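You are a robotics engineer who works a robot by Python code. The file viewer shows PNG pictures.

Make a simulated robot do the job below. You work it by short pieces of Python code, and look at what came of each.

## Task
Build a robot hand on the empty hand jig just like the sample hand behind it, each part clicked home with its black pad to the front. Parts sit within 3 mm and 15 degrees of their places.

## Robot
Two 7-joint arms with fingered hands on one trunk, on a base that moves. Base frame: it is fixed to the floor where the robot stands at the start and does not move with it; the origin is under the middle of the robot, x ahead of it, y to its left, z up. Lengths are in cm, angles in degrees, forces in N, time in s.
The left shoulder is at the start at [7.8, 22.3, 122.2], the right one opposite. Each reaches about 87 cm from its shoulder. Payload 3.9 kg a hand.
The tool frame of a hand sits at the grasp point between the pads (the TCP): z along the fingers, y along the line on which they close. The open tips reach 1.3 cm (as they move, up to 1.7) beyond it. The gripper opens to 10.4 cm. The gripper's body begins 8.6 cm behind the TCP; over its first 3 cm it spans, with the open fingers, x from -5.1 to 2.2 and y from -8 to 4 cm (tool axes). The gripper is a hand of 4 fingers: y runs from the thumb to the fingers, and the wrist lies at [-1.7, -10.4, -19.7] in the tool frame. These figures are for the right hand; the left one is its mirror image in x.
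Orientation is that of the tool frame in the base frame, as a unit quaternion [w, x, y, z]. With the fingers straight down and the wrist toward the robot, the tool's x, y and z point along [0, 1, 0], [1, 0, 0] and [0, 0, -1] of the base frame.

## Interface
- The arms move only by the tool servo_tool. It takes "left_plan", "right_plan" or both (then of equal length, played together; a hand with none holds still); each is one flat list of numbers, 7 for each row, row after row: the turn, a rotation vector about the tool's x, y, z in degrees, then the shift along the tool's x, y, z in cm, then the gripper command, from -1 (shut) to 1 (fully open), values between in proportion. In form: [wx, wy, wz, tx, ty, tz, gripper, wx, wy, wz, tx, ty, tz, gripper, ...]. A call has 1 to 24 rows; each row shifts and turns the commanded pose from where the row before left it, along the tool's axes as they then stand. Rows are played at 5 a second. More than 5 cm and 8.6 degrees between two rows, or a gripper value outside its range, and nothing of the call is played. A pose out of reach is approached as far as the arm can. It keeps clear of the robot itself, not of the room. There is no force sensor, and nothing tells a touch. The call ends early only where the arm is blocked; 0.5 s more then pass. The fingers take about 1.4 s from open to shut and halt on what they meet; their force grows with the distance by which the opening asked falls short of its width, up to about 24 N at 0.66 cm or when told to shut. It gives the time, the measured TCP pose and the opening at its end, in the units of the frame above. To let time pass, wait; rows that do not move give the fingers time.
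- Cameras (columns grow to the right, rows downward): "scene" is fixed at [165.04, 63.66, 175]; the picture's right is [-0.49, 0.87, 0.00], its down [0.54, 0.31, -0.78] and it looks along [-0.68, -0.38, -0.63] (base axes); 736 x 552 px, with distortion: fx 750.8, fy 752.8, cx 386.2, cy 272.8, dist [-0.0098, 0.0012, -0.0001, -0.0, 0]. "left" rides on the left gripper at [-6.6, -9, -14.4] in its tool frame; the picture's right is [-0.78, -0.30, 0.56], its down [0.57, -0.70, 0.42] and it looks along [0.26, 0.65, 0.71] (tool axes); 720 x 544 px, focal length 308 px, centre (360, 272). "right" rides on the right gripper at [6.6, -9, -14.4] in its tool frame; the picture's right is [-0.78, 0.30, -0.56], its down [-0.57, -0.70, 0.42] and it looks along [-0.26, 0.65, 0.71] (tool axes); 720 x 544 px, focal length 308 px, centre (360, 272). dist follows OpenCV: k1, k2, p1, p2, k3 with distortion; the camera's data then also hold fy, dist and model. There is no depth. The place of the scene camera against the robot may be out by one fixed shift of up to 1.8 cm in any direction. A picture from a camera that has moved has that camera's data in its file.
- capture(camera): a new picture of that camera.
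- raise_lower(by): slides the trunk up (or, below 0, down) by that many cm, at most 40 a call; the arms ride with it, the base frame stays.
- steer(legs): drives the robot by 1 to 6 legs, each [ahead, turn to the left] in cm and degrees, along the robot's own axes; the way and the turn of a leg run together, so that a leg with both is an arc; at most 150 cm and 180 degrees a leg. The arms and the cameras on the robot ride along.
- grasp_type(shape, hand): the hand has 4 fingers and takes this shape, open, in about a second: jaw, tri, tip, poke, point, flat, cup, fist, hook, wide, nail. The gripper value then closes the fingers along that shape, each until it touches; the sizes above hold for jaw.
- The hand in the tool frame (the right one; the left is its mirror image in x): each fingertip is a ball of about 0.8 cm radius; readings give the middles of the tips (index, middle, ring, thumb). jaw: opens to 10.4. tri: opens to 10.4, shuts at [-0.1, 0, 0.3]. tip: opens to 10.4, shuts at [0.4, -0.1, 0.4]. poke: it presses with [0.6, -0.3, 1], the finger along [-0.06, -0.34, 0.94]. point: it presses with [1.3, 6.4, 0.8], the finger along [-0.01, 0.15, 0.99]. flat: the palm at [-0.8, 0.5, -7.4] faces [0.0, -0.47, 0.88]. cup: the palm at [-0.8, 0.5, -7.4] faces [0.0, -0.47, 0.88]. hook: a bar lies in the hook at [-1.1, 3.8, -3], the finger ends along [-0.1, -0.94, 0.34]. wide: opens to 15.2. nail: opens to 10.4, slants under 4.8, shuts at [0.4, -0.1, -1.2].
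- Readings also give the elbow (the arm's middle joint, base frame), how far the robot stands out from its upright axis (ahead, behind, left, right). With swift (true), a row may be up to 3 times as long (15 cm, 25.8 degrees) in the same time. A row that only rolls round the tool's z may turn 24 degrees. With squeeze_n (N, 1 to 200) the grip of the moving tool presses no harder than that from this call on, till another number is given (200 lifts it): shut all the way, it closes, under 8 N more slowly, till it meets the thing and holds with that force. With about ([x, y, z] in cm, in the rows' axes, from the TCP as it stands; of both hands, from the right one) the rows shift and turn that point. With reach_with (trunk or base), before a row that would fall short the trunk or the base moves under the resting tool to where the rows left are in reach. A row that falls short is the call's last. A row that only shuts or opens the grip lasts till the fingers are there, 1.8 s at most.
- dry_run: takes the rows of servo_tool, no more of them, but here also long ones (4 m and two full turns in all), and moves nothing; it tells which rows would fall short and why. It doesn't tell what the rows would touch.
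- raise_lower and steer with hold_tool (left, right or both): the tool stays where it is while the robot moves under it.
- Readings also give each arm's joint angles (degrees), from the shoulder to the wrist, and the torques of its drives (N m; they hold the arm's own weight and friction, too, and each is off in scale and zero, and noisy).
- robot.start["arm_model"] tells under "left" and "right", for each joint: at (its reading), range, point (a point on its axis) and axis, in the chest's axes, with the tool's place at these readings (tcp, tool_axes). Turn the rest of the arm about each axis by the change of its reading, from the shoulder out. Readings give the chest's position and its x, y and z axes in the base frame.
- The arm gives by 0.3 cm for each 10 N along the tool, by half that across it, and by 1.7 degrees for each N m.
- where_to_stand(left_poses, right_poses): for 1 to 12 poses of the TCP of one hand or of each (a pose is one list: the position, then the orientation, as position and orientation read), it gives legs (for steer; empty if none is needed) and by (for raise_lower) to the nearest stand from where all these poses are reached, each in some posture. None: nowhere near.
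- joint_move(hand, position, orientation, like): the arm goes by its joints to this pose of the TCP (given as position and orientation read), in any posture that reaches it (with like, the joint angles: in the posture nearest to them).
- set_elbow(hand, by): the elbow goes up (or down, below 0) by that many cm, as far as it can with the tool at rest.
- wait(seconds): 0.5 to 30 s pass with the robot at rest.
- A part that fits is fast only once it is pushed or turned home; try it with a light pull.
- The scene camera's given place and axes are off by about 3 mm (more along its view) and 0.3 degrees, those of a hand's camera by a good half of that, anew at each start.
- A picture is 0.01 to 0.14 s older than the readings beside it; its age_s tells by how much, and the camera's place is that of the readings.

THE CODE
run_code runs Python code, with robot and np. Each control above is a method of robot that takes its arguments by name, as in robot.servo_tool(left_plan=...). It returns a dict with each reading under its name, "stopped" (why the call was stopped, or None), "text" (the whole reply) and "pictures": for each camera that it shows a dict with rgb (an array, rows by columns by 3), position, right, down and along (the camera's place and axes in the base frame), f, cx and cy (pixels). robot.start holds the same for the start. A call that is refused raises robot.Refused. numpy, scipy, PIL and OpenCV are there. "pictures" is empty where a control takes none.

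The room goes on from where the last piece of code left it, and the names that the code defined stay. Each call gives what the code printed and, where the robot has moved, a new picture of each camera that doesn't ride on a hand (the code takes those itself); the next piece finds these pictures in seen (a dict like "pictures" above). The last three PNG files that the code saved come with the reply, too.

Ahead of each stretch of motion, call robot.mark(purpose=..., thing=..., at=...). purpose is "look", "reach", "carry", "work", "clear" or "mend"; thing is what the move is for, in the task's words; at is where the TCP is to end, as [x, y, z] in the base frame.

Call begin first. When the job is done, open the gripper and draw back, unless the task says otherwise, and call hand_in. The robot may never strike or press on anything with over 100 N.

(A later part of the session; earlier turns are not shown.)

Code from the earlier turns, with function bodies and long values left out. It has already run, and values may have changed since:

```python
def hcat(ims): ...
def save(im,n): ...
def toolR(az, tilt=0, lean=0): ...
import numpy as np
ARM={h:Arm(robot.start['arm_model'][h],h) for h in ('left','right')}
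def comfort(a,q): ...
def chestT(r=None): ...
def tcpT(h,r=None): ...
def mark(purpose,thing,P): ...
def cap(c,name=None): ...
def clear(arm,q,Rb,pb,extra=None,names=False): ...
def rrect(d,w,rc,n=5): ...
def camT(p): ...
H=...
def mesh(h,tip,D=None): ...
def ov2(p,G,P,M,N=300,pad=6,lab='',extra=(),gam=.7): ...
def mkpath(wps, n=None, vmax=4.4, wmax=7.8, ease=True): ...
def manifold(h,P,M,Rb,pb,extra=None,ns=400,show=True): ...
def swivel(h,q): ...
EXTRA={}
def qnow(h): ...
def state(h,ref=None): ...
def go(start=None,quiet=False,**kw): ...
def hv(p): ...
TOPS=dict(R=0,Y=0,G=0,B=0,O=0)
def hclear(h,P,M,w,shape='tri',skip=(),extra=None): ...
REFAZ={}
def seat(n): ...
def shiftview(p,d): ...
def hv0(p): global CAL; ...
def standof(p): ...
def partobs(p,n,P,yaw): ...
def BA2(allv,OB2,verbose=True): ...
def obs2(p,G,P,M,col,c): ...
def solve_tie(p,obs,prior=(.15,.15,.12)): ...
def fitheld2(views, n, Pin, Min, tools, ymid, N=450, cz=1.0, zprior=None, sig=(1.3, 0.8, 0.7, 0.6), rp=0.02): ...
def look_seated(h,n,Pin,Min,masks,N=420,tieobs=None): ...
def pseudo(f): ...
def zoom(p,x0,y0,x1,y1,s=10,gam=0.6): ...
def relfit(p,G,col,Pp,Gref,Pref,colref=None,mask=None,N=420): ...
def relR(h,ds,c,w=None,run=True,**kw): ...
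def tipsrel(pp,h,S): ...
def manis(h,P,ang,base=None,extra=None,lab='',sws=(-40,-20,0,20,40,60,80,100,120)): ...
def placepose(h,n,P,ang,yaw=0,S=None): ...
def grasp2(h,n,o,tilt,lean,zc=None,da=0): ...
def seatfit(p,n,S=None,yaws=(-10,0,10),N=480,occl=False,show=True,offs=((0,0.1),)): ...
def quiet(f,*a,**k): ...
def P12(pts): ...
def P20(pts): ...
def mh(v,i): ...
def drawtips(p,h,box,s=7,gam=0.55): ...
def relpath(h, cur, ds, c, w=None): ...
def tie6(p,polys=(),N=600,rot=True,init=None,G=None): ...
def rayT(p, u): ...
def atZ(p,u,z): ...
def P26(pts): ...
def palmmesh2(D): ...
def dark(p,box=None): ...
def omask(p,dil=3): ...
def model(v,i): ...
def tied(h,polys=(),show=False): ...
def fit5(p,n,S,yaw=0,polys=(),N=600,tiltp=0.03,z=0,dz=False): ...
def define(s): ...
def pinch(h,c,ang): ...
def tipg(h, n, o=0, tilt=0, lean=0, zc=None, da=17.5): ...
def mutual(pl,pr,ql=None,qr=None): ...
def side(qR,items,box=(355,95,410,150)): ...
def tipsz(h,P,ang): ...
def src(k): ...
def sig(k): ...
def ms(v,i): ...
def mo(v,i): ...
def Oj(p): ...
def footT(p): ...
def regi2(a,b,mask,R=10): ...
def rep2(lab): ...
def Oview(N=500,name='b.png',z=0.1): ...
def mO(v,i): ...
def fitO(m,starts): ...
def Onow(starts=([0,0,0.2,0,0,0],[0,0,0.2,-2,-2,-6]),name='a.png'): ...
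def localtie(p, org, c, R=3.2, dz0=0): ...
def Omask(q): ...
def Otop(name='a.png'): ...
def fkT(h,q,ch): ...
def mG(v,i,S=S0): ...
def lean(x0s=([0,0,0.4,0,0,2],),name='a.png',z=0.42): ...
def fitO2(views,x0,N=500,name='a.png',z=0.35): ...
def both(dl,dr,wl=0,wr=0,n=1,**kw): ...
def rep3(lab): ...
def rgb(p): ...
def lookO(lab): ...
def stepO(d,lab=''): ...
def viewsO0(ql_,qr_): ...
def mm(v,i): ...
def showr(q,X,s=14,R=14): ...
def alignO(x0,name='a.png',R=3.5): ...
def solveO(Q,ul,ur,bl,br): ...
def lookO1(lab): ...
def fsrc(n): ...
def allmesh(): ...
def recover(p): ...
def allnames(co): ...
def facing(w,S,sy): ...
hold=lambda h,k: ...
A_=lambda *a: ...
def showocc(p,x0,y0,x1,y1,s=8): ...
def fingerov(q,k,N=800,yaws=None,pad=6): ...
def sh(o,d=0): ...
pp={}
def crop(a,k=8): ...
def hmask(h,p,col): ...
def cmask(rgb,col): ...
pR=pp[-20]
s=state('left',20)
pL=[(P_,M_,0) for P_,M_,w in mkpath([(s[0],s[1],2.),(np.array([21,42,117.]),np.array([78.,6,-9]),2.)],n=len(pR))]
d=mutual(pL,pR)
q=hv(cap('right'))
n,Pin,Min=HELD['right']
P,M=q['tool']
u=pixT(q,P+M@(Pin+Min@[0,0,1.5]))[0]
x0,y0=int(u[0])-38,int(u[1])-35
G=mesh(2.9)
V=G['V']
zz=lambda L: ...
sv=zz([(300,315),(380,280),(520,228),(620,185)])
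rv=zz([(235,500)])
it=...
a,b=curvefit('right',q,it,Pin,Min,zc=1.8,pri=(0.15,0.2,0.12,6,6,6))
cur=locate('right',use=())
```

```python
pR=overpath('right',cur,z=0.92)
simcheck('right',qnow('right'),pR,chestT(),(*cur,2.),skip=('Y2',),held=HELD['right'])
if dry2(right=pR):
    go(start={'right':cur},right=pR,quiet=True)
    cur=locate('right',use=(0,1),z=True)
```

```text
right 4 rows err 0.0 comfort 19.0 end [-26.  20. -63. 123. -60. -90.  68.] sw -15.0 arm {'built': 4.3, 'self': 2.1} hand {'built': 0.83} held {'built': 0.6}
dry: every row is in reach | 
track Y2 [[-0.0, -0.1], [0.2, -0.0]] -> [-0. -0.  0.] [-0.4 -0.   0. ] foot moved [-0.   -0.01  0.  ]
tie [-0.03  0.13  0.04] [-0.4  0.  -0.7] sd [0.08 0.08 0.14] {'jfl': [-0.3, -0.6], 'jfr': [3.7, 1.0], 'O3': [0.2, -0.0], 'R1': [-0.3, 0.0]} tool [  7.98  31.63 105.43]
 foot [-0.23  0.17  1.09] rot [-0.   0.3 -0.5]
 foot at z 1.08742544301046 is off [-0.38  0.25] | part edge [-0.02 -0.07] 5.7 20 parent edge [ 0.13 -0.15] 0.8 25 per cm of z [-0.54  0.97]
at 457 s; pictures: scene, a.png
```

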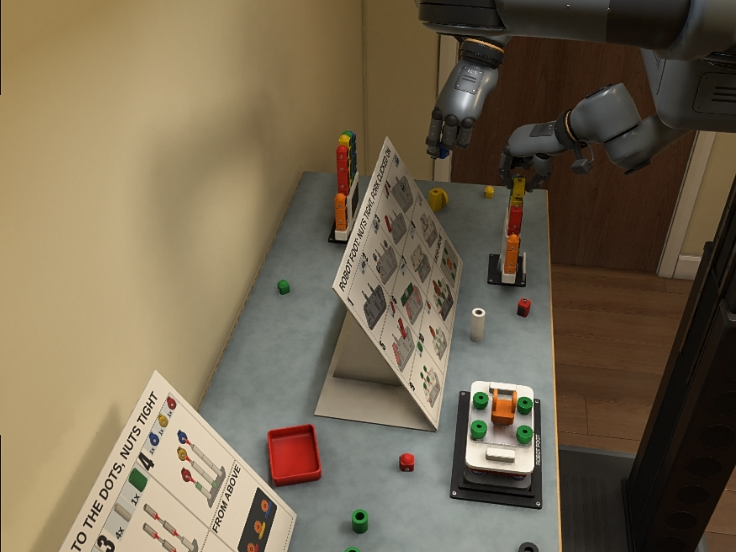

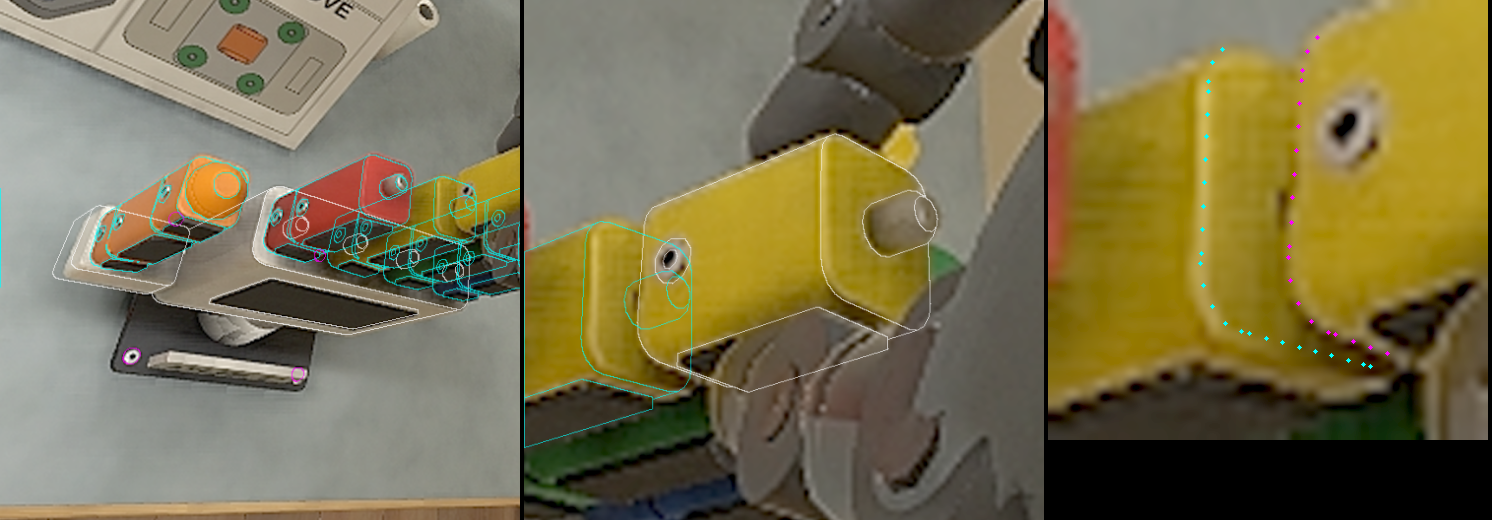

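```python
q=hv(cap('right'));n,Pin,Min=HELD['right'];P,M=q['tool']
u=pixT(q,P+M@Pin)[0];x0,y0=int(u[0])-45,int(u[1])-32;print(x0,y0,(P+M@Pin-seat(n)).round(2))
save(zoom(q,x0,y0,x0+75,y0+64,s=14,gam=0.7),'a.png')
k=scenecheck('right',cur,refs=('R',),apply=False)
```

```text
284 306 [-0.2   0.06  1.05]
scene ties [[-0.08, -0.17]] part [-0.11 -0.21] -> along ray 0.43 [ 0.16 -0.28 -0.29] left over [ 0.06 -0.11]
at 457 s; pictures: a.png, b.png
```

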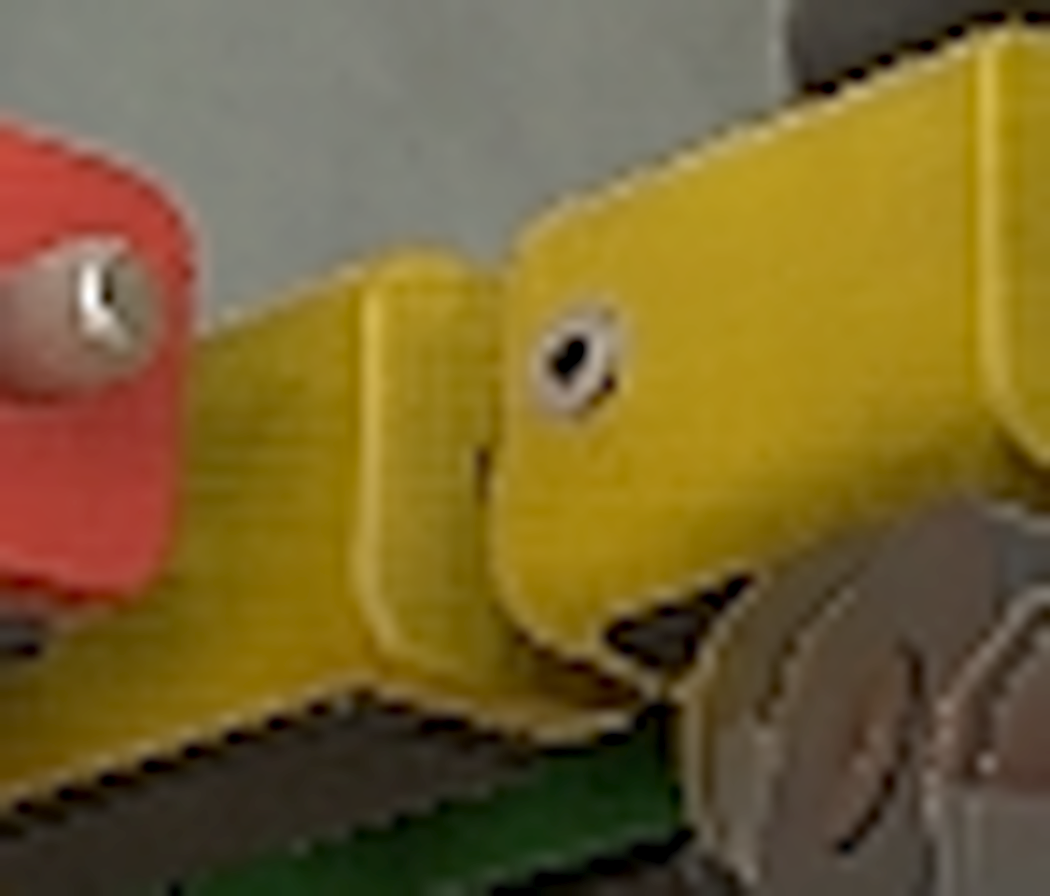

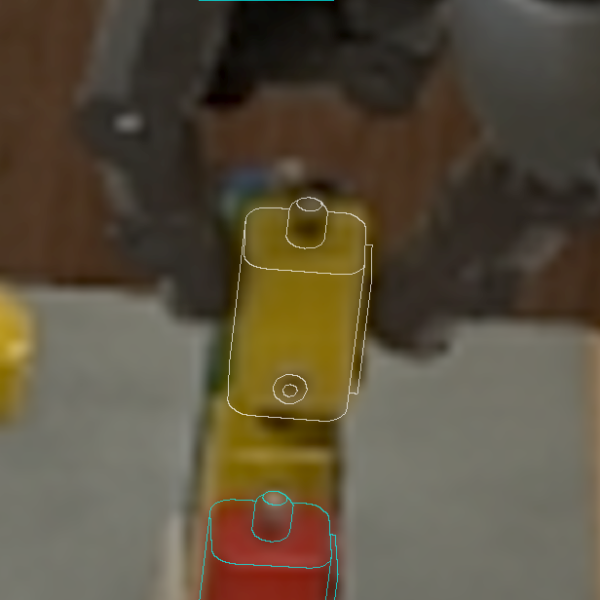

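```python
define('''
def relfit(h,q,par,mk,z0,dz=(-0.1,0,0.1)):
    # the parent's edges in the hand's picture; gives the held foot against the parent's top, for a few heights
    n,Pin,Min=HELD[h];P,M=q['tool'];S,yw=BUILT[par];A=M.T@(S-P);B=M.T@Rz(180+yw)
    a,b=curvefit(h,q,mk(A,B),A,B,zc=H[par],pri=(0.25,0.25,0.25,0.7,0.7,2));top=P+M@(a+b@[0,0,H[par]]);f=P+M@Pin-top;r=top-camT(q);r/=r[2]
    print('foot against the top',f.round(2),'| at z',[(round(z0+d,2),(f+r*(z0+d-f[2]))[:2].round(2).tolist()) for d in dz]);return f,r,(P+M@a,M@b)
''')
sv=zz([(230,325),(330,277)])
f,r,(c_,R_)=relfit('right',q,'Y1',lambda A,B:[(rrect(4.17),zz([(372,300),(370,420),(366,560),(385,635),(430,675)])),(rrect(4.17,0.94,0.9),zz([(420,250),(470,265)])),(silline(q,A,B,4.2,sv),sv)],0.95)
save(ov2(bare(q),mesh(2.9),P+M@Pin,M@Min,N=700,pad=22,gam=0.6,extra=[(mesh(4.2),c_,R_,(0,255,255))]),'a.png')
```

```text
curvefit d [ 0.08 -0.05  0.27] [0.  0.1 1. ] sd [0.08 0.13 0.15 0.68 0.64 1.61] rms px 0.35
foot against the top [-0.12  0.01  0.77] | at z [(0.85, [-0.16, 0.08]), (0.95, [-0.21, 0.17]), (1.05, [-0.27, 0.26])]
at 457 s; pictures: a.png
```

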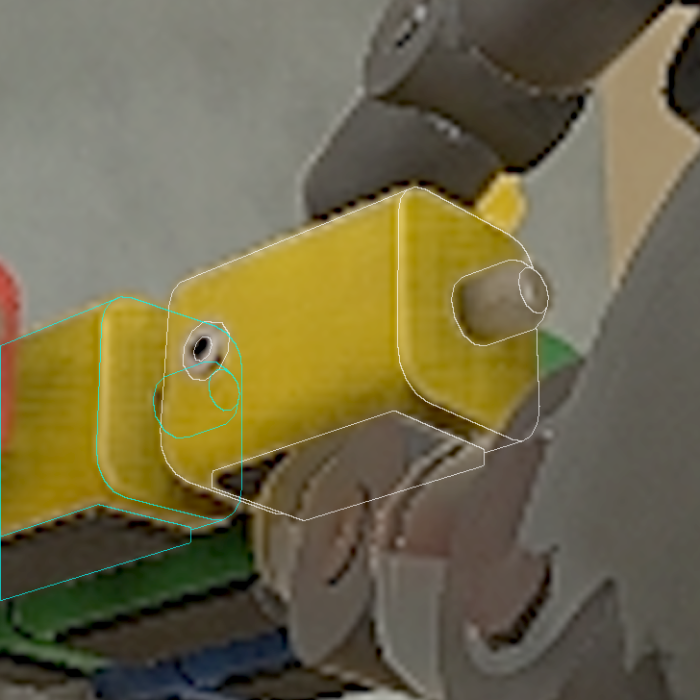

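```python
F=enter('right',(-0.19,0.13,0.92),zend=0.38);print(F)
save(hcat(TILES),'b.png')
cur=locate('right',use=(0,1))
```

```text
enter F [-0.1  0.6  0.1] tcp [ 0.25  0.   -0.54] w 1.69 [-0.05, -1.74, 0.26]
[-0.08  0.58  0.12]
track Y2 [[-0.3, 0.2], [-1.1, -0.2]] -> [ 0.   -0.03 -0.01] [ 1.9  0.2 -0.3] foot moved [-0.    0.04 -0.01]
tie [ 0.1   0.05 -0.08] [-0.  -0.  -0.1] sd [0.07 0.07 0.13] {'jfl': [0.0, 0.1], 'O3': [0.1, -0.3], 'R1': [-0.1, 0.2]} tool [  8.31  31.6  104.68]
 foot [0.11 0.1  0.33] rot [-2.1  0.  -0.2]
at 458 s; pictures: scene, b.png, a.png
```

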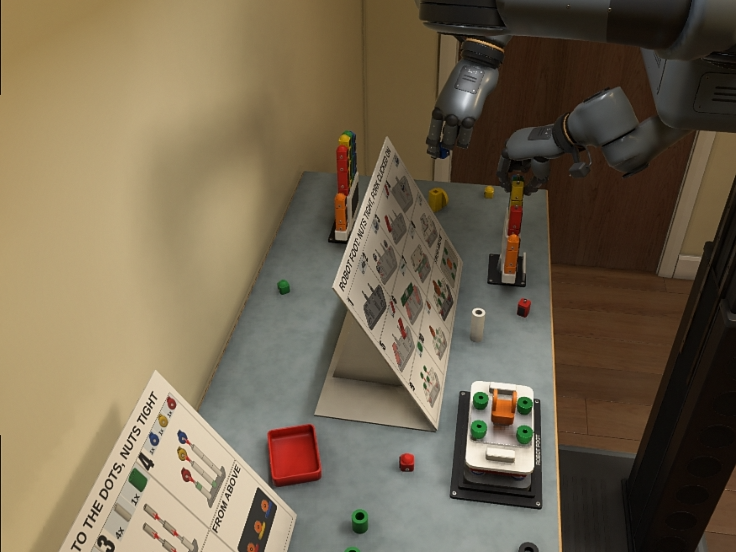

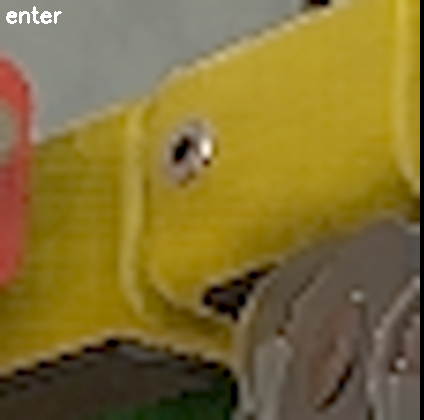

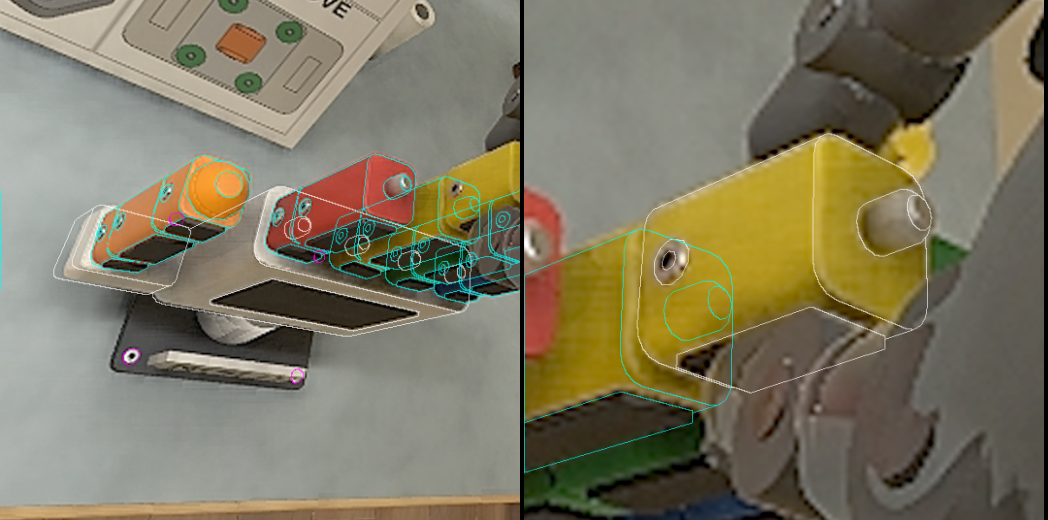

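```python
define('''
def home(h,gap,target=9.5,k=24.,cam=None,riv=None,dxy=(0,0)):
    n=HELD[h][0];mark('work',label(n),tcpT(h)[0]-[0,0,gap]);look=(lambda lab:gapof(h,n,lab,cam=cam,yaw=riv)) if riv is not None else (lambda lab:seam(h,n,lab,cam=cam))
    F=force(h,T0[h]);d=gap+max(0,7+F[2])/k;x,y=dxy;rel(h,[(x,y,-d*0.4),(x,y,-d*0.75),(x,y,-d)]);look('press')
    for _ in range(3):
        F=force(h,T0[h])
        if -F[2]>target-1.2 or np.hypot(*F[:2])>4: break
        rel(h,[(0,0,-min(0.3,max(0.1,(target+F[2])/k)))]);look('more')
    return force(h,T0[h])
''')
F=home('right',0.35,k=22,dxy=(-0.06,-0.06));print(F)
save(hcat(TILES),'b.png')
cur=locate('right',use=(0,1))
```

```text
press F [ 0.2 -0.6 -4.8] tcp [ 0.17 -0.07 -0.66] w 1.69 [-0.05, -1.74, 0.26]
more F [ 1.  -0.4 -8.2] tcp [ 0.16 -0.06 -0.7 ] w 1.68 [-0.05, -1.74, 0.26]
more F [ 0.6 -1.  -9.5] tcp [ 0.22 -0.06 -0.86] w 1.7 [-0.03, -1.62, 0.23]
[ 0.64 -1.   -9.55]
track Y2 [[0.8, -0.4], [0.5, -0.4]] -> [-0.03  0.04  0.01] [ 0.5  0.1 -0.5] foot moved [-0.03  0.06  0.01]
tie [ 0.03 -0.   -0.09] [-0.1  0.  -0.1] sd [0.07 0.07 0.12] {'jfl': [0.0, 0.1], 'O3': [0.1, -0.2], 'R1': [-0.1, 0.2]} tool [  8.29  31.51 104.38]
 foot [0.12 0.   0.05] rot [-0.3 -0.2 -0.5]
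at 460 s; pictures: scene, b.png, a.png
```

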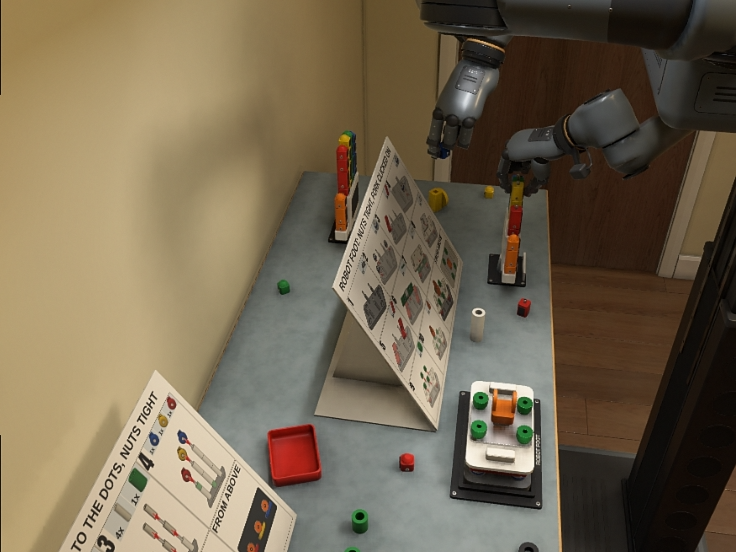

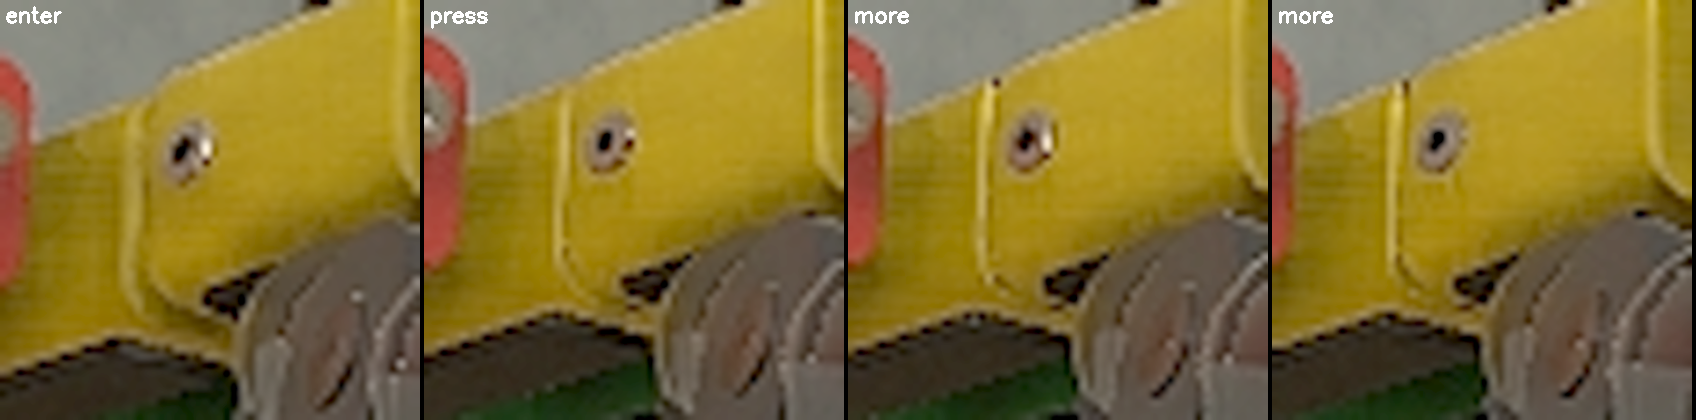

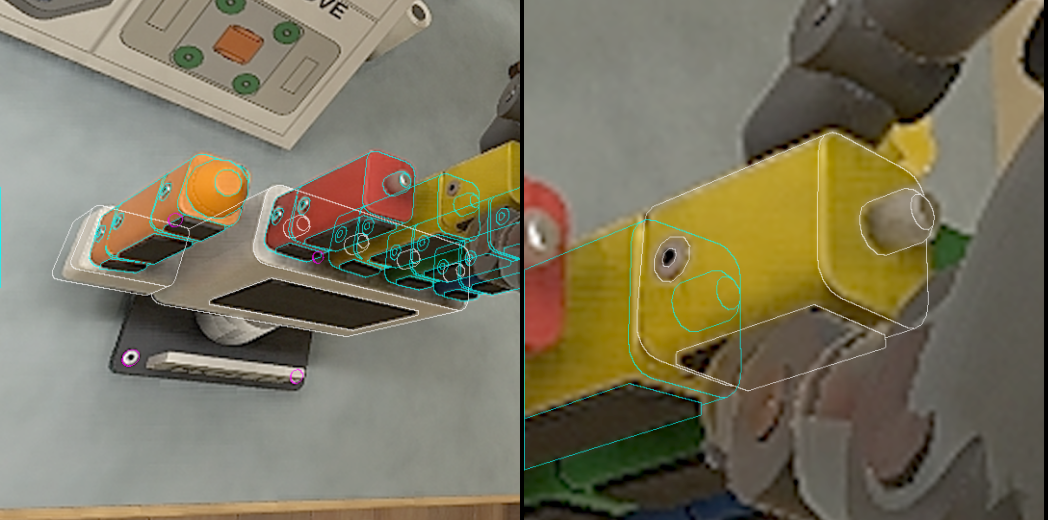

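```python
v=finishpart('right',0.0,refs=('R1',))
print(TOPS)
save(fingerov(tied('right'),'Y') if False else hcat(TILES[-3:]),'c.png')
```

```text
open F [-0.2 -0.2  0.1] tcp [ 0.11 -0.19 -1.27] w 3.18 [-0.06, -2.65, 0.32]
after release: rivet (-0.01, -0.1) top (0.05, -0.16)
finger Y foot [0.02 0.17 0.07] lean [ 1.  -0.7] yaw -3.7 top off [-0.07  0.05  0.06] cost 207
{'R': 5.4, 'Y': 8.700000000000001, 'G': 8.35, 'B': 7.17, 'O': 7.1}
at 462 s; pictures: scene, b.png, a.png, c.png
```

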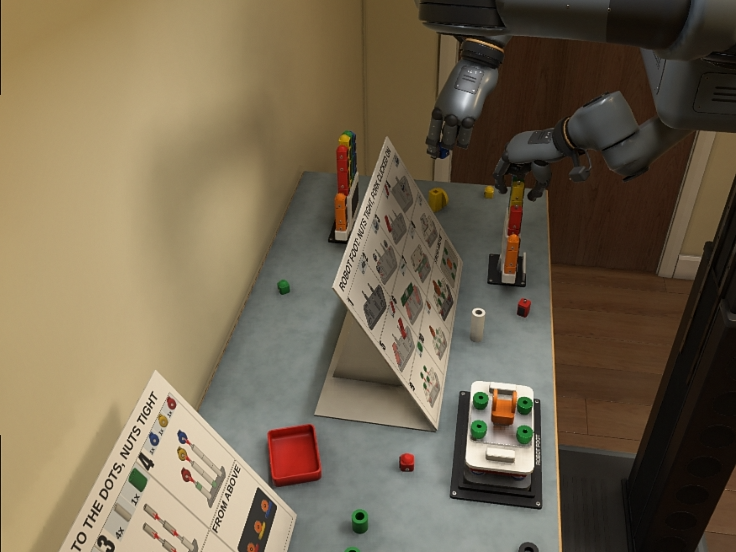

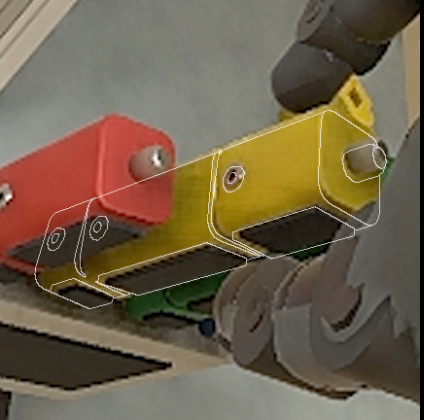

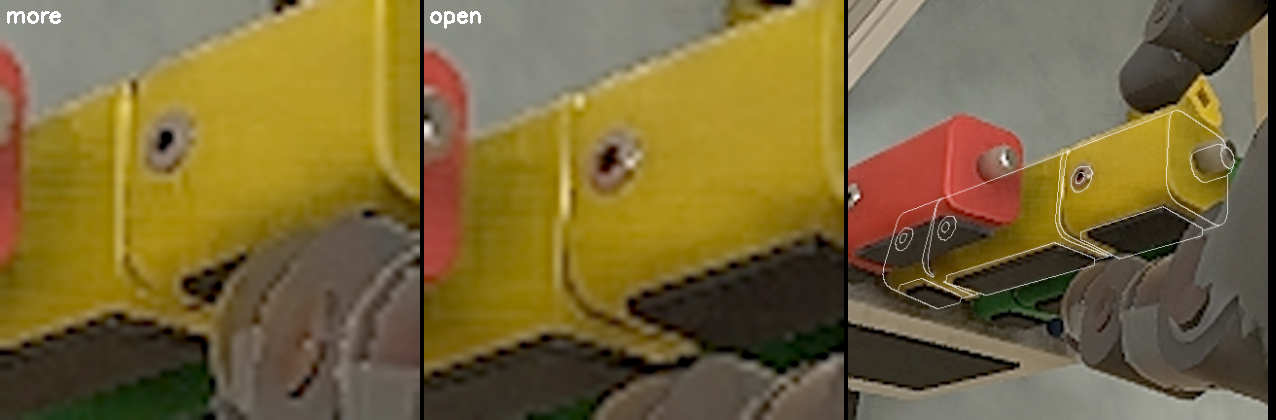

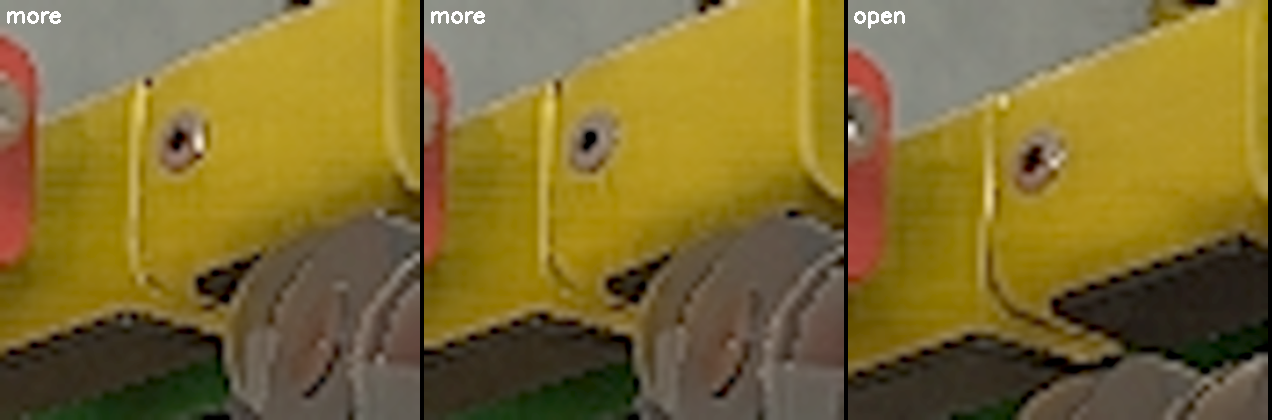

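```python
q=tied('right');S=BUILT['Y2'][0]
u=pixT(q,S+[0,0,0.8])[0];x0,y0=int(u[0])-45,int(u[1])-35;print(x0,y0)
save(zoom(q,x0,y0,x0+90,y0+68,s=14,gam=0.7),'a.png')
for n in ['rivcheck','gapof','studdz']:
    try: print(fsrc(n))
    except Exception as e: print(n,'ERR',e)
```

```text
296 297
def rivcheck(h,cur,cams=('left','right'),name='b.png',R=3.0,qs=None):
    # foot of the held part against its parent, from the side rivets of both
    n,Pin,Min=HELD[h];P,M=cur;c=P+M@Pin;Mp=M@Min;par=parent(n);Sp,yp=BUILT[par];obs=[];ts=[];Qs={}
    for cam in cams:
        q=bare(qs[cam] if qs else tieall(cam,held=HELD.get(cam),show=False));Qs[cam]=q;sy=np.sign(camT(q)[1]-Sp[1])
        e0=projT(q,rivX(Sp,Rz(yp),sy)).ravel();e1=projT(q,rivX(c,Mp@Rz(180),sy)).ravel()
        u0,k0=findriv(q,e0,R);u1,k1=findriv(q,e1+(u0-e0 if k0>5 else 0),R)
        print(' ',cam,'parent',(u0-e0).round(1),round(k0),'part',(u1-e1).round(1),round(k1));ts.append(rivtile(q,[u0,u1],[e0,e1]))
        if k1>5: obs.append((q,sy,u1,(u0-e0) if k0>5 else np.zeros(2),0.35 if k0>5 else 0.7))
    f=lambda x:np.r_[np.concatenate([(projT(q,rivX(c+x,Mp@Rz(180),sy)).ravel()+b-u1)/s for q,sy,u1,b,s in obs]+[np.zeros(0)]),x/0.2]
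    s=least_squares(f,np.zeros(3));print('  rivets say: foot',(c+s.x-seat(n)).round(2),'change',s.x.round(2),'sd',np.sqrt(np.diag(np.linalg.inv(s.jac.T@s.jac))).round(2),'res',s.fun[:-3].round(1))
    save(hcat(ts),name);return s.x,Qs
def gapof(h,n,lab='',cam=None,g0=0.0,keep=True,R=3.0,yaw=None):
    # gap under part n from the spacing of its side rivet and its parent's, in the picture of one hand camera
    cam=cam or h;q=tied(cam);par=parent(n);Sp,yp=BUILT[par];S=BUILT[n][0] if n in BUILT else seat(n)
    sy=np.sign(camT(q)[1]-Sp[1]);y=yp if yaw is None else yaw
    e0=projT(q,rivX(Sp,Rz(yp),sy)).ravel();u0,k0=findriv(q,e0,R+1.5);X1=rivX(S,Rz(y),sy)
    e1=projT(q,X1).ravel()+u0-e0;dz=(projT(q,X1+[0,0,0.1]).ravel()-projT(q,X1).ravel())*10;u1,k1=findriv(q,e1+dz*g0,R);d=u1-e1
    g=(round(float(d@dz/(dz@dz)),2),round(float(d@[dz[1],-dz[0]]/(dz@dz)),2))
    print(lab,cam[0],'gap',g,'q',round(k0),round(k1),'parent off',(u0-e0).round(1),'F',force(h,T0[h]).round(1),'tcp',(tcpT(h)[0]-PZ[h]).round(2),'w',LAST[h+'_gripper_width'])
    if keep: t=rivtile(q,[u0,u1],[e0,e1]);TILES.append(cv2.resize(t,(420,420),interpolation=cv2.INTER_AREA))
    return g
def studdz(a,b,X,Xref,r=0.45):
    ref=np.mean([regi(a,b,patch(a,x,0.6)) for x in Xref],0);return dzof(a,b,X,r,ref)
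at 462 s; pictures: a.png
```

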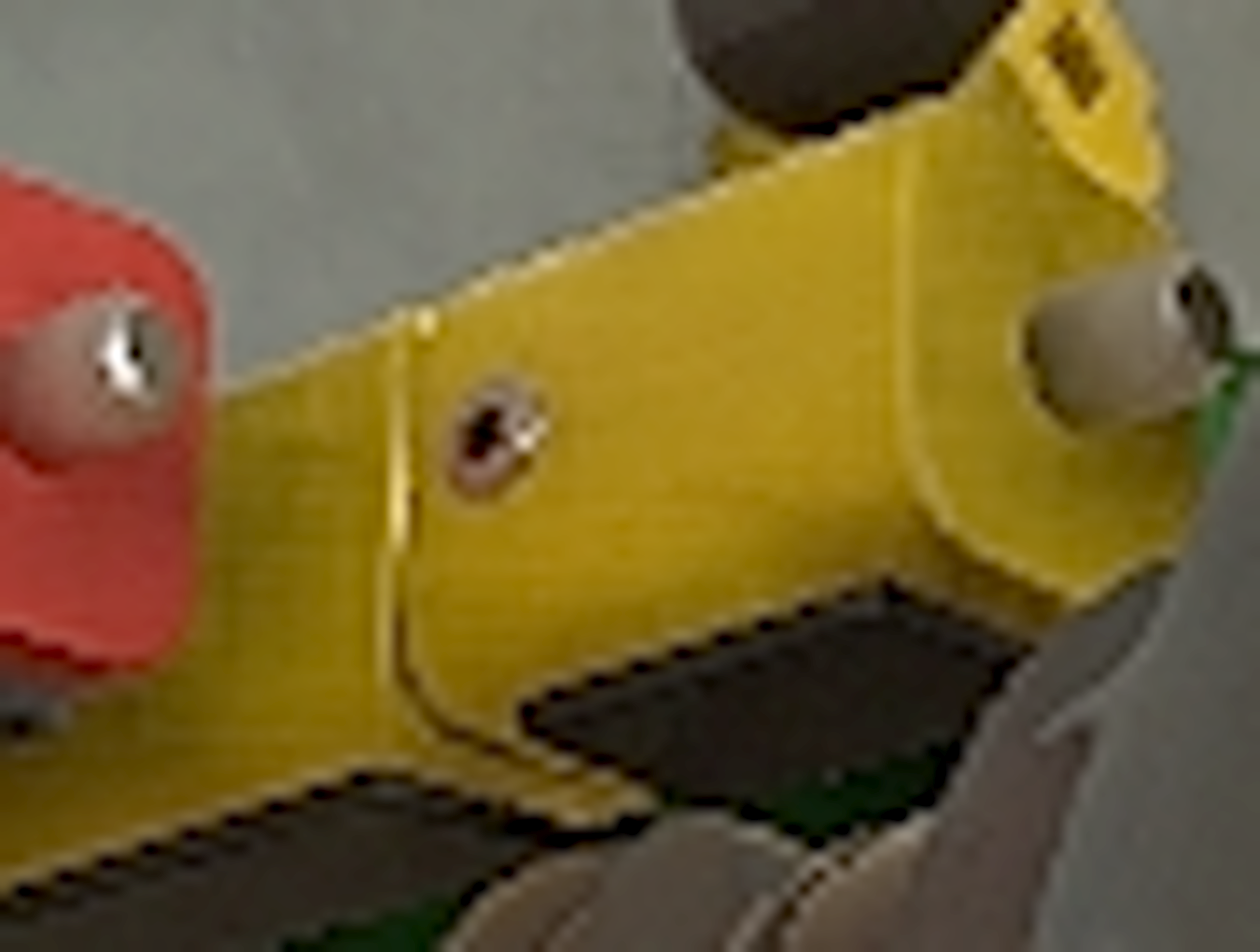

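```python
Z=lambda X:((pixT(q,np.array(X,float))[0]+0.5-[x0,y0])*14)
S1=BUILT['Y1'][0];print(S,S1,BUILT['Y1'][1],camT(q).round(1))
A1=Z(S+[0,0.89,-0.03]);A2=Z(S+[0,0.89,2.87]);print('lines',A1.round(),A2.round(),(A2-A1).round(),'per 0.1',(Z(S+[0,0.89,2.97])-A2).round(1))
p0,p1,p2=Z(S+[-0.96,0.58,-0.4]),Z(S+[-0.96,0.58,0.4]),Z(S+[-0.96,0.58,2.5]);print('pads',p0.round(),p1.round(),p2.round(),np.linalg.norm(p1-p0).round(),np.linalg.norm(p2-p1).round(),np.linalg.norm(p2-p0).round())
m0,m1,m2=np.array([375,772]),np.array([518,712]),np.array([890,578]);print(np.linalg.norm(m1-m0).round(),np.linalg.norm(m2-m1).round(),np.linalg.norm(m2-m0).round())
print('rivet',Z(S+[0,0.97,0.6]).round(),(Z(S+[0,0.97,0.6])-A1).round())
# the same for the red finger's lower seam and the thumb's, for comparison
ts=[]
for n in ('Y2','R1','O1','O3'):
    u=pixT(q,BUILT[n][0]+[-0.5,0.6,0.0])[0];ts.append(zoom(q,int(u[0])-16,int(u[1])-16,int(u[0])+16,int(u[1])+16,s=12,gam=0.7))
save(hcat(ts),'a.png')
```

```text
[  8.33  31.75 102.27] [ 8.33 31.75 98.07] 3.0 [  0.9  44.3 115.3]
lines [363. 494.] [873. 300.] [ 511. -194.] per 0.1 [19.3 -7.3]
pads [340. 750.] [473. 705.] [853. 578.] 140.0 401.0 541.0
155.0 395.0 550.0
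rivet [452. 449.] [ 90. -45.]
at 462 s; pictures: a.png
```

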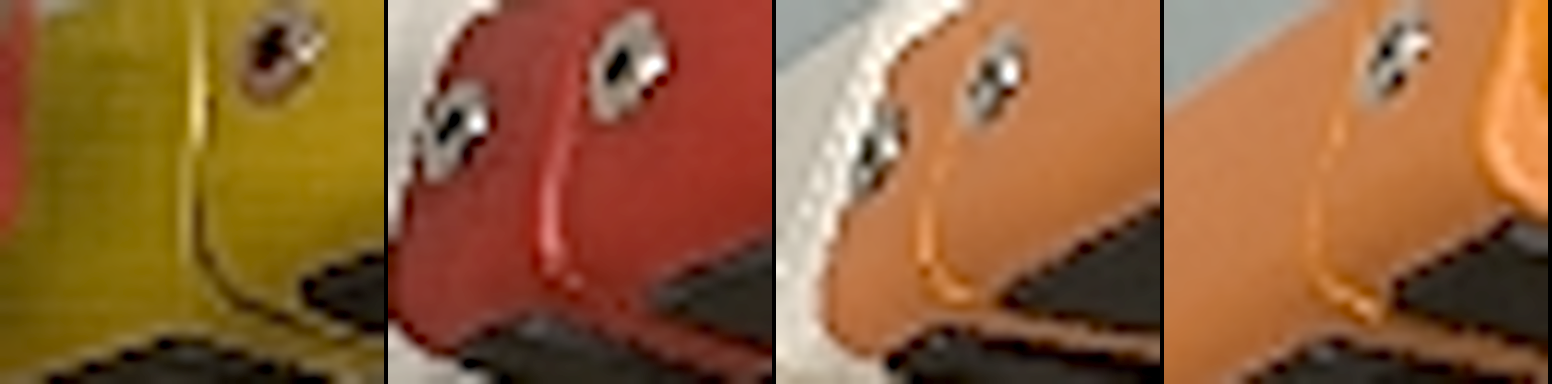

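```python
B0_=chestT();FB=baseAt(21.2)
oY=tsearch('Y3','right',B0_,opts=(0,180),tilts=(-8,-5,0),leans=(-10,-5,0,5,10),top=4,zc=1.15)
oG=tsearch('G3','right',FB,opts=(0,180),tilts=(-4,0,4,8),leans=(-16,-12,-8,-4,0,4,8,12),top=4,zc=1.15)
oR=tsearch('R2','left',B0_,opts=(0,180),tilts=(-12,-8,-4,0,4),leans=(-16,-12,-6,0,6,12,16),top=4)
oR2=tsearch('R2','right',B0_,opts=(0,180),tilts=(-12,-8,-4,0,4),leans=(-16,-12,-6,0,6,12,16),top=4)
oR3=tsearch('R3','left',B0_,opts=(0,180),tilts=(-8,-4,0,4),leans=(-12,-6,0,6,12),top=4,zc=1.15)
placeopts('R2','left');placeopts('R2','right');
```

```text
Y3 r o0+ t0 l0 az-109 sw99 arm 5.3ta hand 6.4tu cf23 [  25.   59.  -71.   87. -141.   84.  -23.]
Y3 r o180- t0 l0 az71 sw81 arm 4.6tu hand 3.7tu cf52 [-14.  51. -17.  91.  90. -53. -86.]
Y3 r o180+ t0 l0 az71 sw152 arm 4.6tu hand 3.7tu cf22 [  46.   73. -125.   87.   35.   28.    8.]
Y3 r o0- t0 l-5 az-109 sw62 arm 3.1bu hand 6.0tu cf17 [  1.  44. -50.  94.  17. -98. 152.]
G3 r o0+ t0 l4 az-69 sw93 arm 3.7wa hand 3.7wa cf20 [  56.   -3.  -92.   38. -140.   79.  -39.]
G3 r o180+ t8 l-8 az111 sw105 arm 1.4wa hand 1.5wa cf30 [  60.   20. -117.   52.  -20.   26.   58.]
G3 r o180- t8 l-8 az111 sw114 arm 1.3wa hand 1.5wa cf41 [  63.   21. -106.   68.  116.  -23.  -79.]
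G3 r o0- t8 l0 az-69 sw78 arm 1.0ca hand 1.5wa cf21 [  53.    2. -101.   55.   50.  -81.  151.]
R2 l o180+ t-12 l16 az265 sw74 arm 1.5bu hand 1.3bu cf45 [ 18.  49. -93.  99.   3.   4.   2.]
R2 l o180- t-12 l16 az265 sw6 arm 1.5bu hand 1.3bu cf37 [-26.  14. -31. 106.  57. -58. -98.]
R2 r o180+ t0 l12 az227 sw68 arm 3.8bu hand 3.1bu cf22 [  45.    1.  -97.   60. -119.   93.   37.]
R2 r o180- t-4 l12 az227 sw84 arm 3.9bu hand 3.0bu cf19 [  55.   -4. -114.   77.   81.  -87. -121.]
R2 r o0- t4 l-16 az47 sw-25 arm 2.0bu hand 1.3bu cf36 [-30.  16. -56.  94. -49. -31.  25.]
R2 r o0+ t4 l-16 az47 sw0 arm 2.0bu hand 1.3bu cf7 [ -14.   28.  -56.  108.  157.   43. -163.]
R3 l o0- t4 l0 az27 sw113 arm 3.0fo hand 2.9fo cf47 [ 22.  69. -88.  93.  -7. -42. 125.]
R3 l o180+ t0 l12 az207 sw119 arm 2.9ca hand 2.2ca cf21 [  46.   41. -119.   23.  -23.   81.   -9.]
R3 l o0+ t4 l-12 az27 sw75 arm 3.0fo hand 2.9fo cf21 [ -13.   48.  -14.   83. -143.   32. -142.]
R3 l o180- t4 l12 az207 sw59 arm 3.0ca hand 2.1ca cf13 [  20.   37.  -27.   55.   74.  -95. -159.]
R2 l o0- t-5 l0 az199 sw 29..178 best 63 arm 3.1 hand 0.4bu cf33 [ 47.  24. -73. 105.  92. -82. -77.]
R2 l o0+ t-5 l0 az199 sw 32..141 best 62 arm 3.1 hand 0.4bu cf32 [ 47.  22. -73.  82. -86.  83.  82.]
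R2 l o180- t-5 l0 az379 sw -19..86 best -19 arm 2.3 hand 0.8bu cf25 [-18.   3. -73. 106. -57. -90.  83.]
R2 l o180+ t-5 l0 az379 sw -25..133 best 110 arm 2.3 hand 0.8bu cf21 [  93.   -2. -110.  106. -126.   93.  -23.]
R2 r o0- t-5 l0 az161 sw 45..127 best 127 arm 2.2 hand 0.8bu cf27 [  91.   40. -117.  117.  134.  -46. -105.]
R2 r o0+ t-5 l0 az161 sw 47..134 best 109 arm 2.2 hand 0.8bu cf32 [  77.   46. -115.  100.  -52.   57.   61.]
R2 r o180- t-5 l0 az341 sw -29..47 best -16 arm 3.2 hand 0.3bu cf18 [-31.  23. -61. 126. -54. -77.  77.]
R2 r o180+ t-5 l0 az341 sw 92..157 best 124 arm 3.2 hand 0.3bu cf18 [  99.    7. -125.  126. -132.   86.   -8.]
at 462 s; pictures: none, as the robot has not moved
```

```python
def pc(h,n,o,t,l,zc,before):
    u=asif(before)
    try:
        P,ang=pinchat(h,seat(n)+[-0.07,0,zc],180,o,t,l);M=toolR(*ang);Rb,pb=chestT()
        c=[round(float(hclear(h,P,M,w,'tip',skip=(n,))['built']),2) for w in (2.0,3.3)]
        par=parent(n);T_=TOPS[n[0]];b_=BUILT.pop(par);TOPS[n[0]]-=H[par]
        c2=[round(float(hclear(h,P,M,w,'tip',skip=(n,))['built']),2) for w in (2.0,3.3)];BUILT[par]=b_;TOPS[n[0]]=T_
        q=manifold(h,P,M,Rb,pb,EXTRA,200,False);a=ARM[h];D=clear(a,q,Rb,pb,EXTRA,names=True);ca=np.min([v for k,v in D.items() if k!='table'],0);cf=comfort(a,q);s=''
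        for br in (-1,1):
            m=np.where(q[:,5]*br>0)[0]
            if len(m): j=m[(np.minimum(ca[m],4)+np.minimum(cf[m],30)*0.1).argmax()];s+=' | %s arm %.1f cf %.0f sw %.0f %s'%('-+'[br>0],ca[j],cf[j],swivel(h,q[j]),q[j].round(0))
        print(h[0],n,o,t,l,'hand',c,'without parent',c2,s)
    finally: u()
pc('left','B3',0,3,-14,1.05,[])
for o in (0,180):
    for t,l in ((-5,0),(-5,-6),(-5,6)): pc('right','Y3',o,t,l,1.15,['B3'])
for t,l in ((-5,12),(0,12)): pc('right','R2',180,t,l,1.6,['B3','Y3'])
pc('right','R2',180,-5,12,1.6,['B3'])
for t,l in ((-5,12),(0,12)): pc('left','R3',180,t,l,1.15,['B3','Y3','R2'])
for t,l in ((-5,4),(0,4),(0,10),(0,0)): pc('right','G3',0,t,l,1.15,['B3','Y3','R2','R3'])
```

```text
l B3 0 3 -14 hand [0.32, 0.71] without parent [0.81, 1.04]  | - arm 3.5 cf 28 sw 84 [ 71.   5. -87.  88. 101. -76. -65.] | + arm 3.5 cf 25 sw 83 [ 71.   2. -92.  66. -73.  77.  94.]
r Y3 0 -5 0 hand [0.42, 0.81] without parent [1.34, 1.48]  | - arm 4.0 cf 22 sw 130 [  96.   46. -119.  122.  136.  -48. -107.] | + arm 4.0 cf 39 sw 88 [ 54.  54. -85. 104. -72.  76.  70.]
r Y3 0 -5 -6 hand [0.4, 0.79] without parent [1.34, 1.46]  | - arm 3.9 cf 22 sw 130 [  95.   49. -119.  122.  140.  -46. -116.] | + arm 3.9 cf 39 sw 87 [ 51.  57. -83. 105. -70.  75.  64.]
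r Y3 0 -5 6 hand [0.44, 0.84] without parent [1.35, 1.5]  | - arm 4.0 cf 24 sw 135 [ 100.   40. -122.  120.  139.  -47. -103.] | + arm 4.0 cf 41 sw 94 [ 63.  51. -94. 103. -69.  74.  75.]
r Y3 180 -5 0 hand [0.51, 0.92] without parent [1.57, 1.73]  | - arm 1.6 cf 12 sw -29 [-45.  15. -53. 132. -58. -67.  63.] | + arm 1.6 cf 12 sw 143 [ 114.    2. -128.  132. -126.   77.    3.]
r Y3 180 -5 -6 hand [0.49, 0.9] without parent [1.58, 1.76]  | - arm 1.8 cf 14 sw -28 [-41.  15. -56. 130. -62. -73.  64.] | + arm 1.8 cf 16 sw 150 [ 121.   -6. -127.  128. -116.   71.    0.]
r Y3 180 -5 6 hand [0.5, 0.9] without parent [1.56, 1.71]  | - arm 1.6 cf 9 sw -29 [-49.  14. -51. 135. -53. -60.  62.] | + arm 1.6 cf 10 sw 163 [ 124.   -9. -130.  134. -128.   67.   21.]
r R2 180 -5 12 hand [-1.14, -1.5] without parent [-1.14, -1.5]  | - arm 2.2 cf 13 sw -17 [-40.  24. -53. 131. -47. -62.  77.] | + arm 2.2 cf 14 sw 150 [ 112.   -5. -132.  130. -137.   74.   20.]
r R2 180 0 12 hand [-1.07, -1.39] without parent [-1.07, -1.39]  | - arm 1.9 cf 12 sw -21 [-42.  17. -51. 132. -42. -64.  65.] | + arm 1.9 cf 12 sw 138 [ 104.   11. -130.  132. -143.   74.    4.]
r R2 180 -5 12 hand [-0.15, -0.43] without parent [-0.15, -0.43]  | - arm 2.8 cf 14 sw -23 [-43.  20. -52. 130. -48. -59.  73.] | + arm 2.8 cf 13 sw 144 [ 108.   -0. -131.  131. -140.   77.   15.]
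l R3 180 -5 12 hand [0.47, 0.88] without parent [0.73, 1.09]  | - arm 2.3 cf 13 sw -16 [ -14.   -3.  -76.  100.  -61. -102.   76.] | + arm 2.3 cf 14 sw 108 [  93.   -5. -106.   99. -118.  101.  -35.]
l R3 180 0 12 hand [0.42, 0.82] without parent [0.65, 1.0]  | - arm 2.0 cf 11 sw -17 [ -14.   -5.  -74.  100.  -58. -104.   73.] | + arm 2.2 cf 18 sw 115 [  99.   -5. -108.   99. -110.   93.  -36.]
r G3 0 -5 4 hand [0.44, 0.69] without parent [0.81, 0.69]  | - arm 3.3 cf 21 sw 129 [  94.   49. -119.  123.  131.  -51. -103.] | + arm 3.3 cf 33 sw 111 [  78.   54. -114.  106.  -56.   62.   63.]
r G3 0 0 4 hand [0.47, 0.74] without parent [0.89, 0.74]  | - arm 3.3 cf 16 sw 127 [  95.   51. -120.  128.  123.  -47.  -97.] | + arm 3.3 cf 36 sw 90 [ 55.  58. -86. 108. -78.  75.  74.]
r G3 0 0 10 hand [0.47, 0.47] without parent [0.68, 0.47]  | - arm 3.1 cf 19 sw 139 [ 105.   39. -127.  125.  133.  -42.  -98.] | + arm 3.1 cf 34 sw 110 [  80.   52. -113.  108.  -64.   62.   74.]
r G3 0 0 0 hand [0.48, 0.88] without parent [0.89, 0.92]  | - arm 3.4 cf 18 sw 141 [ 105.   45. -129.  126.  140.  -38. -113.] | + arm 3.4 cf 34 sw 107 [  75.   59. -110.  110.  -62.   59.   63.]
at 462 s; pictures: none, as the robot has not moved
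```

```python
u=asif(['B3']);par='R1';rows=[]
for h in ('left','right'):
  for o in (0,180):
    for zc in (1.6,2.0):
      for t in (-14,-10,-5,0,5):
        for l in (-20,-15,-10,-5,0,5,10,15,20):
            P,ang=tipg(h,'R2',o,t,l,zc);D=hclear(h,P,toolR(*ang),3.1,'tip',skip=('R2',));tb=D.pop('table');k=min(D,key=D.get)
            if D[k]<0.9 or tb<0: continue
            cs=[]
            for tt in (t,(t-5)/2):
                P2,a2=pinchat(h,seat('R2')+[-0.07,0,zc],180,o,tt,l);cs+=[hclear(h,P2,toolR(*a2),w,'tip',skip=('R2',))['built'] for w in (2.0,3.2)]
            if min(cs)>0.25: rows.append((h,o,zc,t,l,round(D[k],2),k,round(min(cs),2)))
u()
for h in ('left','right'):
    for o in (0,180):
        R_=sorted([r for r in rows if r[:2]==(h,o)],key=lambda r:-(min(r[5],2.5)+2*min(r[7],0.8)))
        for r in R_[:7]: print(r)
```

```text
('left', 180, 2.0, -14, 20, 1.63, 'built', 0.73)
('left', 180, 2.0, -14, 15, 1.46, 'built', 0.77)
('left', 180, 2.0, -14, 10, 1.23, 'built', 0.81)
('left', 180, 2.0, -10, 20, 1.39, 'built', 0.68)
('left', 180, 1.6, -14, 20, 1.58, 'built', 0.58)
('left', 180, 2.0, -10, 15, 1.18, 'built', 0.75)
('left', 180, 1.6, -10, 20, 1.35, 'built', 0.65)
('right', 0, 2.0, 5, -20, 1.75, 'built', 0.31)
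('right', 0, 2.0, 5, -15, 1.47, 'built', 0.43)
('right', 0, 2.0, 0, -20, 1.48, 'built', 0.4)
('right', 0, 2.0, -5, -20, 1.24, 'built', 0.51)
('right', 0, 2.0, 0, -15, 1.18, 'built', 0.51)
('right', 0, 2.0, 5, -10, 1.15, 'built', 0.51)
('right', 0, 2.0, -10, -20, 0.99, 'built', 0.56)
('right', 180, 2.0, -14, 0, 2.5, 'built', 0.53)
('right', 180, 2.0, -14, -5, 1.81, 'built', 0.79)
('right', 180, 2.0, -10, 0, 2.28, 'built', 0.53)
('right', 180, 2.0, 0, 0, 2.11, 'built', 0.56)
('right', 180, 2.0, -5, 0, 2.13, 'built', 0.54)
('right', 180, 2.0, -10, -5, 1.56, 'built', 0.8)
('right', 180, 2.0, 5, 5, 2.71, 'built', 0.33)
at 462 s; pictures: none, as the robot has not moved
```

```python
REFAZ.update(left=78,right=-379)
gR2=tipg('right','R2',180,-4,0,2.0);print(gR2)
pLc=carryplan('left',hover=3.8,azref=199,oth=False,swt=80,gens=8)
qsL=simcheck('left',qnow('left'),pLc,chestT(),(*tcpT('left'),2.),skip=('B3',),held=HELD['left'])
for up in ((12,6,104),(4,6,104),(20,8,104)):
    p=leave('right',4.2,(np.array(up,float),np.array([-140.,-6,0])),3.3,oth=False,swt=90,gens=6)
    qs=simcheck('right',qnow('right'),p,chestT(),(*tcpT('right'),3.3));pp[up]=p
    k=len(p)-len(pLc);k=max(0,min(k,8));mutual(*pad2([(*tcpT('left'),0)]*k+pLc,p))
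```

```text
(array([ 4.96, 42.55, 87.33]), array([227.48,  -3.78,   1.3 ]))
plan left 17 rows cost 21.5 {'err': 0.01, 'arm': 6.6, 'hand': 1.54, 'handmin': 2.65, 'comfort': 10.0, 'sw': 75.0, 'len': 22.0} [ 68.   3. -83.  68. -79.  85.  96.]
   from [78.  6. -9.] to [198.   7. -13.]
(21,41,117|82,7,-9) > (19,39,116|96,7,-9) > (18,37,115|112,7,-9) > (16,35,114|127,7,-9) > (14,33,113|143,7,-10) > (12,31,112|158,7,-11) > (11,29,111|174,7,-12) > (9,27,109|-171,7,-12) > (8,26,109|-162,7,-13)
 left 17 rows err 0.01 comfort 10.0 end [ 69.   3. -83.  68. -79.  85.  96.] sw 75.0 arm {} hand {} held {'built': 2.5}
plan right 31 rows cost 59.5 {'err': 0.01, 'arm': 1.4, 'hand': 0.0, 'handmin': 1.27, 'comfort': 3.0, 'sw': 94.0, 'len': 28.0} [  32.   72.  -62.  103. -112.  108.   -1.]
 right 33 rows err 0.02 comfort 3.0 end [  32.   72.  -62.  103. -112.  108.   -1.] sw 94.0 arm {'built': 3.3, 'self': 1.1} hand {'built': 0.11} held 
arms apart: min 0.8 at row 32 end 0.8
plan right 31 rows cost 59.4 {'err': 0.01, 'arm': 1.2, 'hand': 0.04, 'handmin': 1.37, 'comfort': 4.0, 'sw': 93.0, 'len': 31.0} [  17.   78.  -53.  117. -115.  107.    5.]
 right 33 rows err 0.01 comfort 4.0 end [  17.   78.  -54.  117. -115.  106.    5.] sw 94.0 arm {'built': 3.3, 'self': 1.1} hand {'built': 0.11} held 
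arms apart: min 0.0 at row 32 end 0.0
plan right 31 rows cost 61.1 {'err': 0.01, 'arm': 1.2, 'hand': 0.01, 'handmin': 1.2, 'comfort': 4.0, 'sw': 105.0, 'len': 30.0} [ 59.  64. -87.  87. -99. 101.  -3.]
 right 33 rows err 0.02 comfort 4.0 end [  57.   63.  -85.   87. -100.  102.   -3.] sw 104.0 arm {'built': 3.3, 'self': 1.1} hand {'built': 0.11} held 
arms apart: min 0.5 at row 32 end 0.5
at 462 s; pictures: none, as the robot has not moved
```

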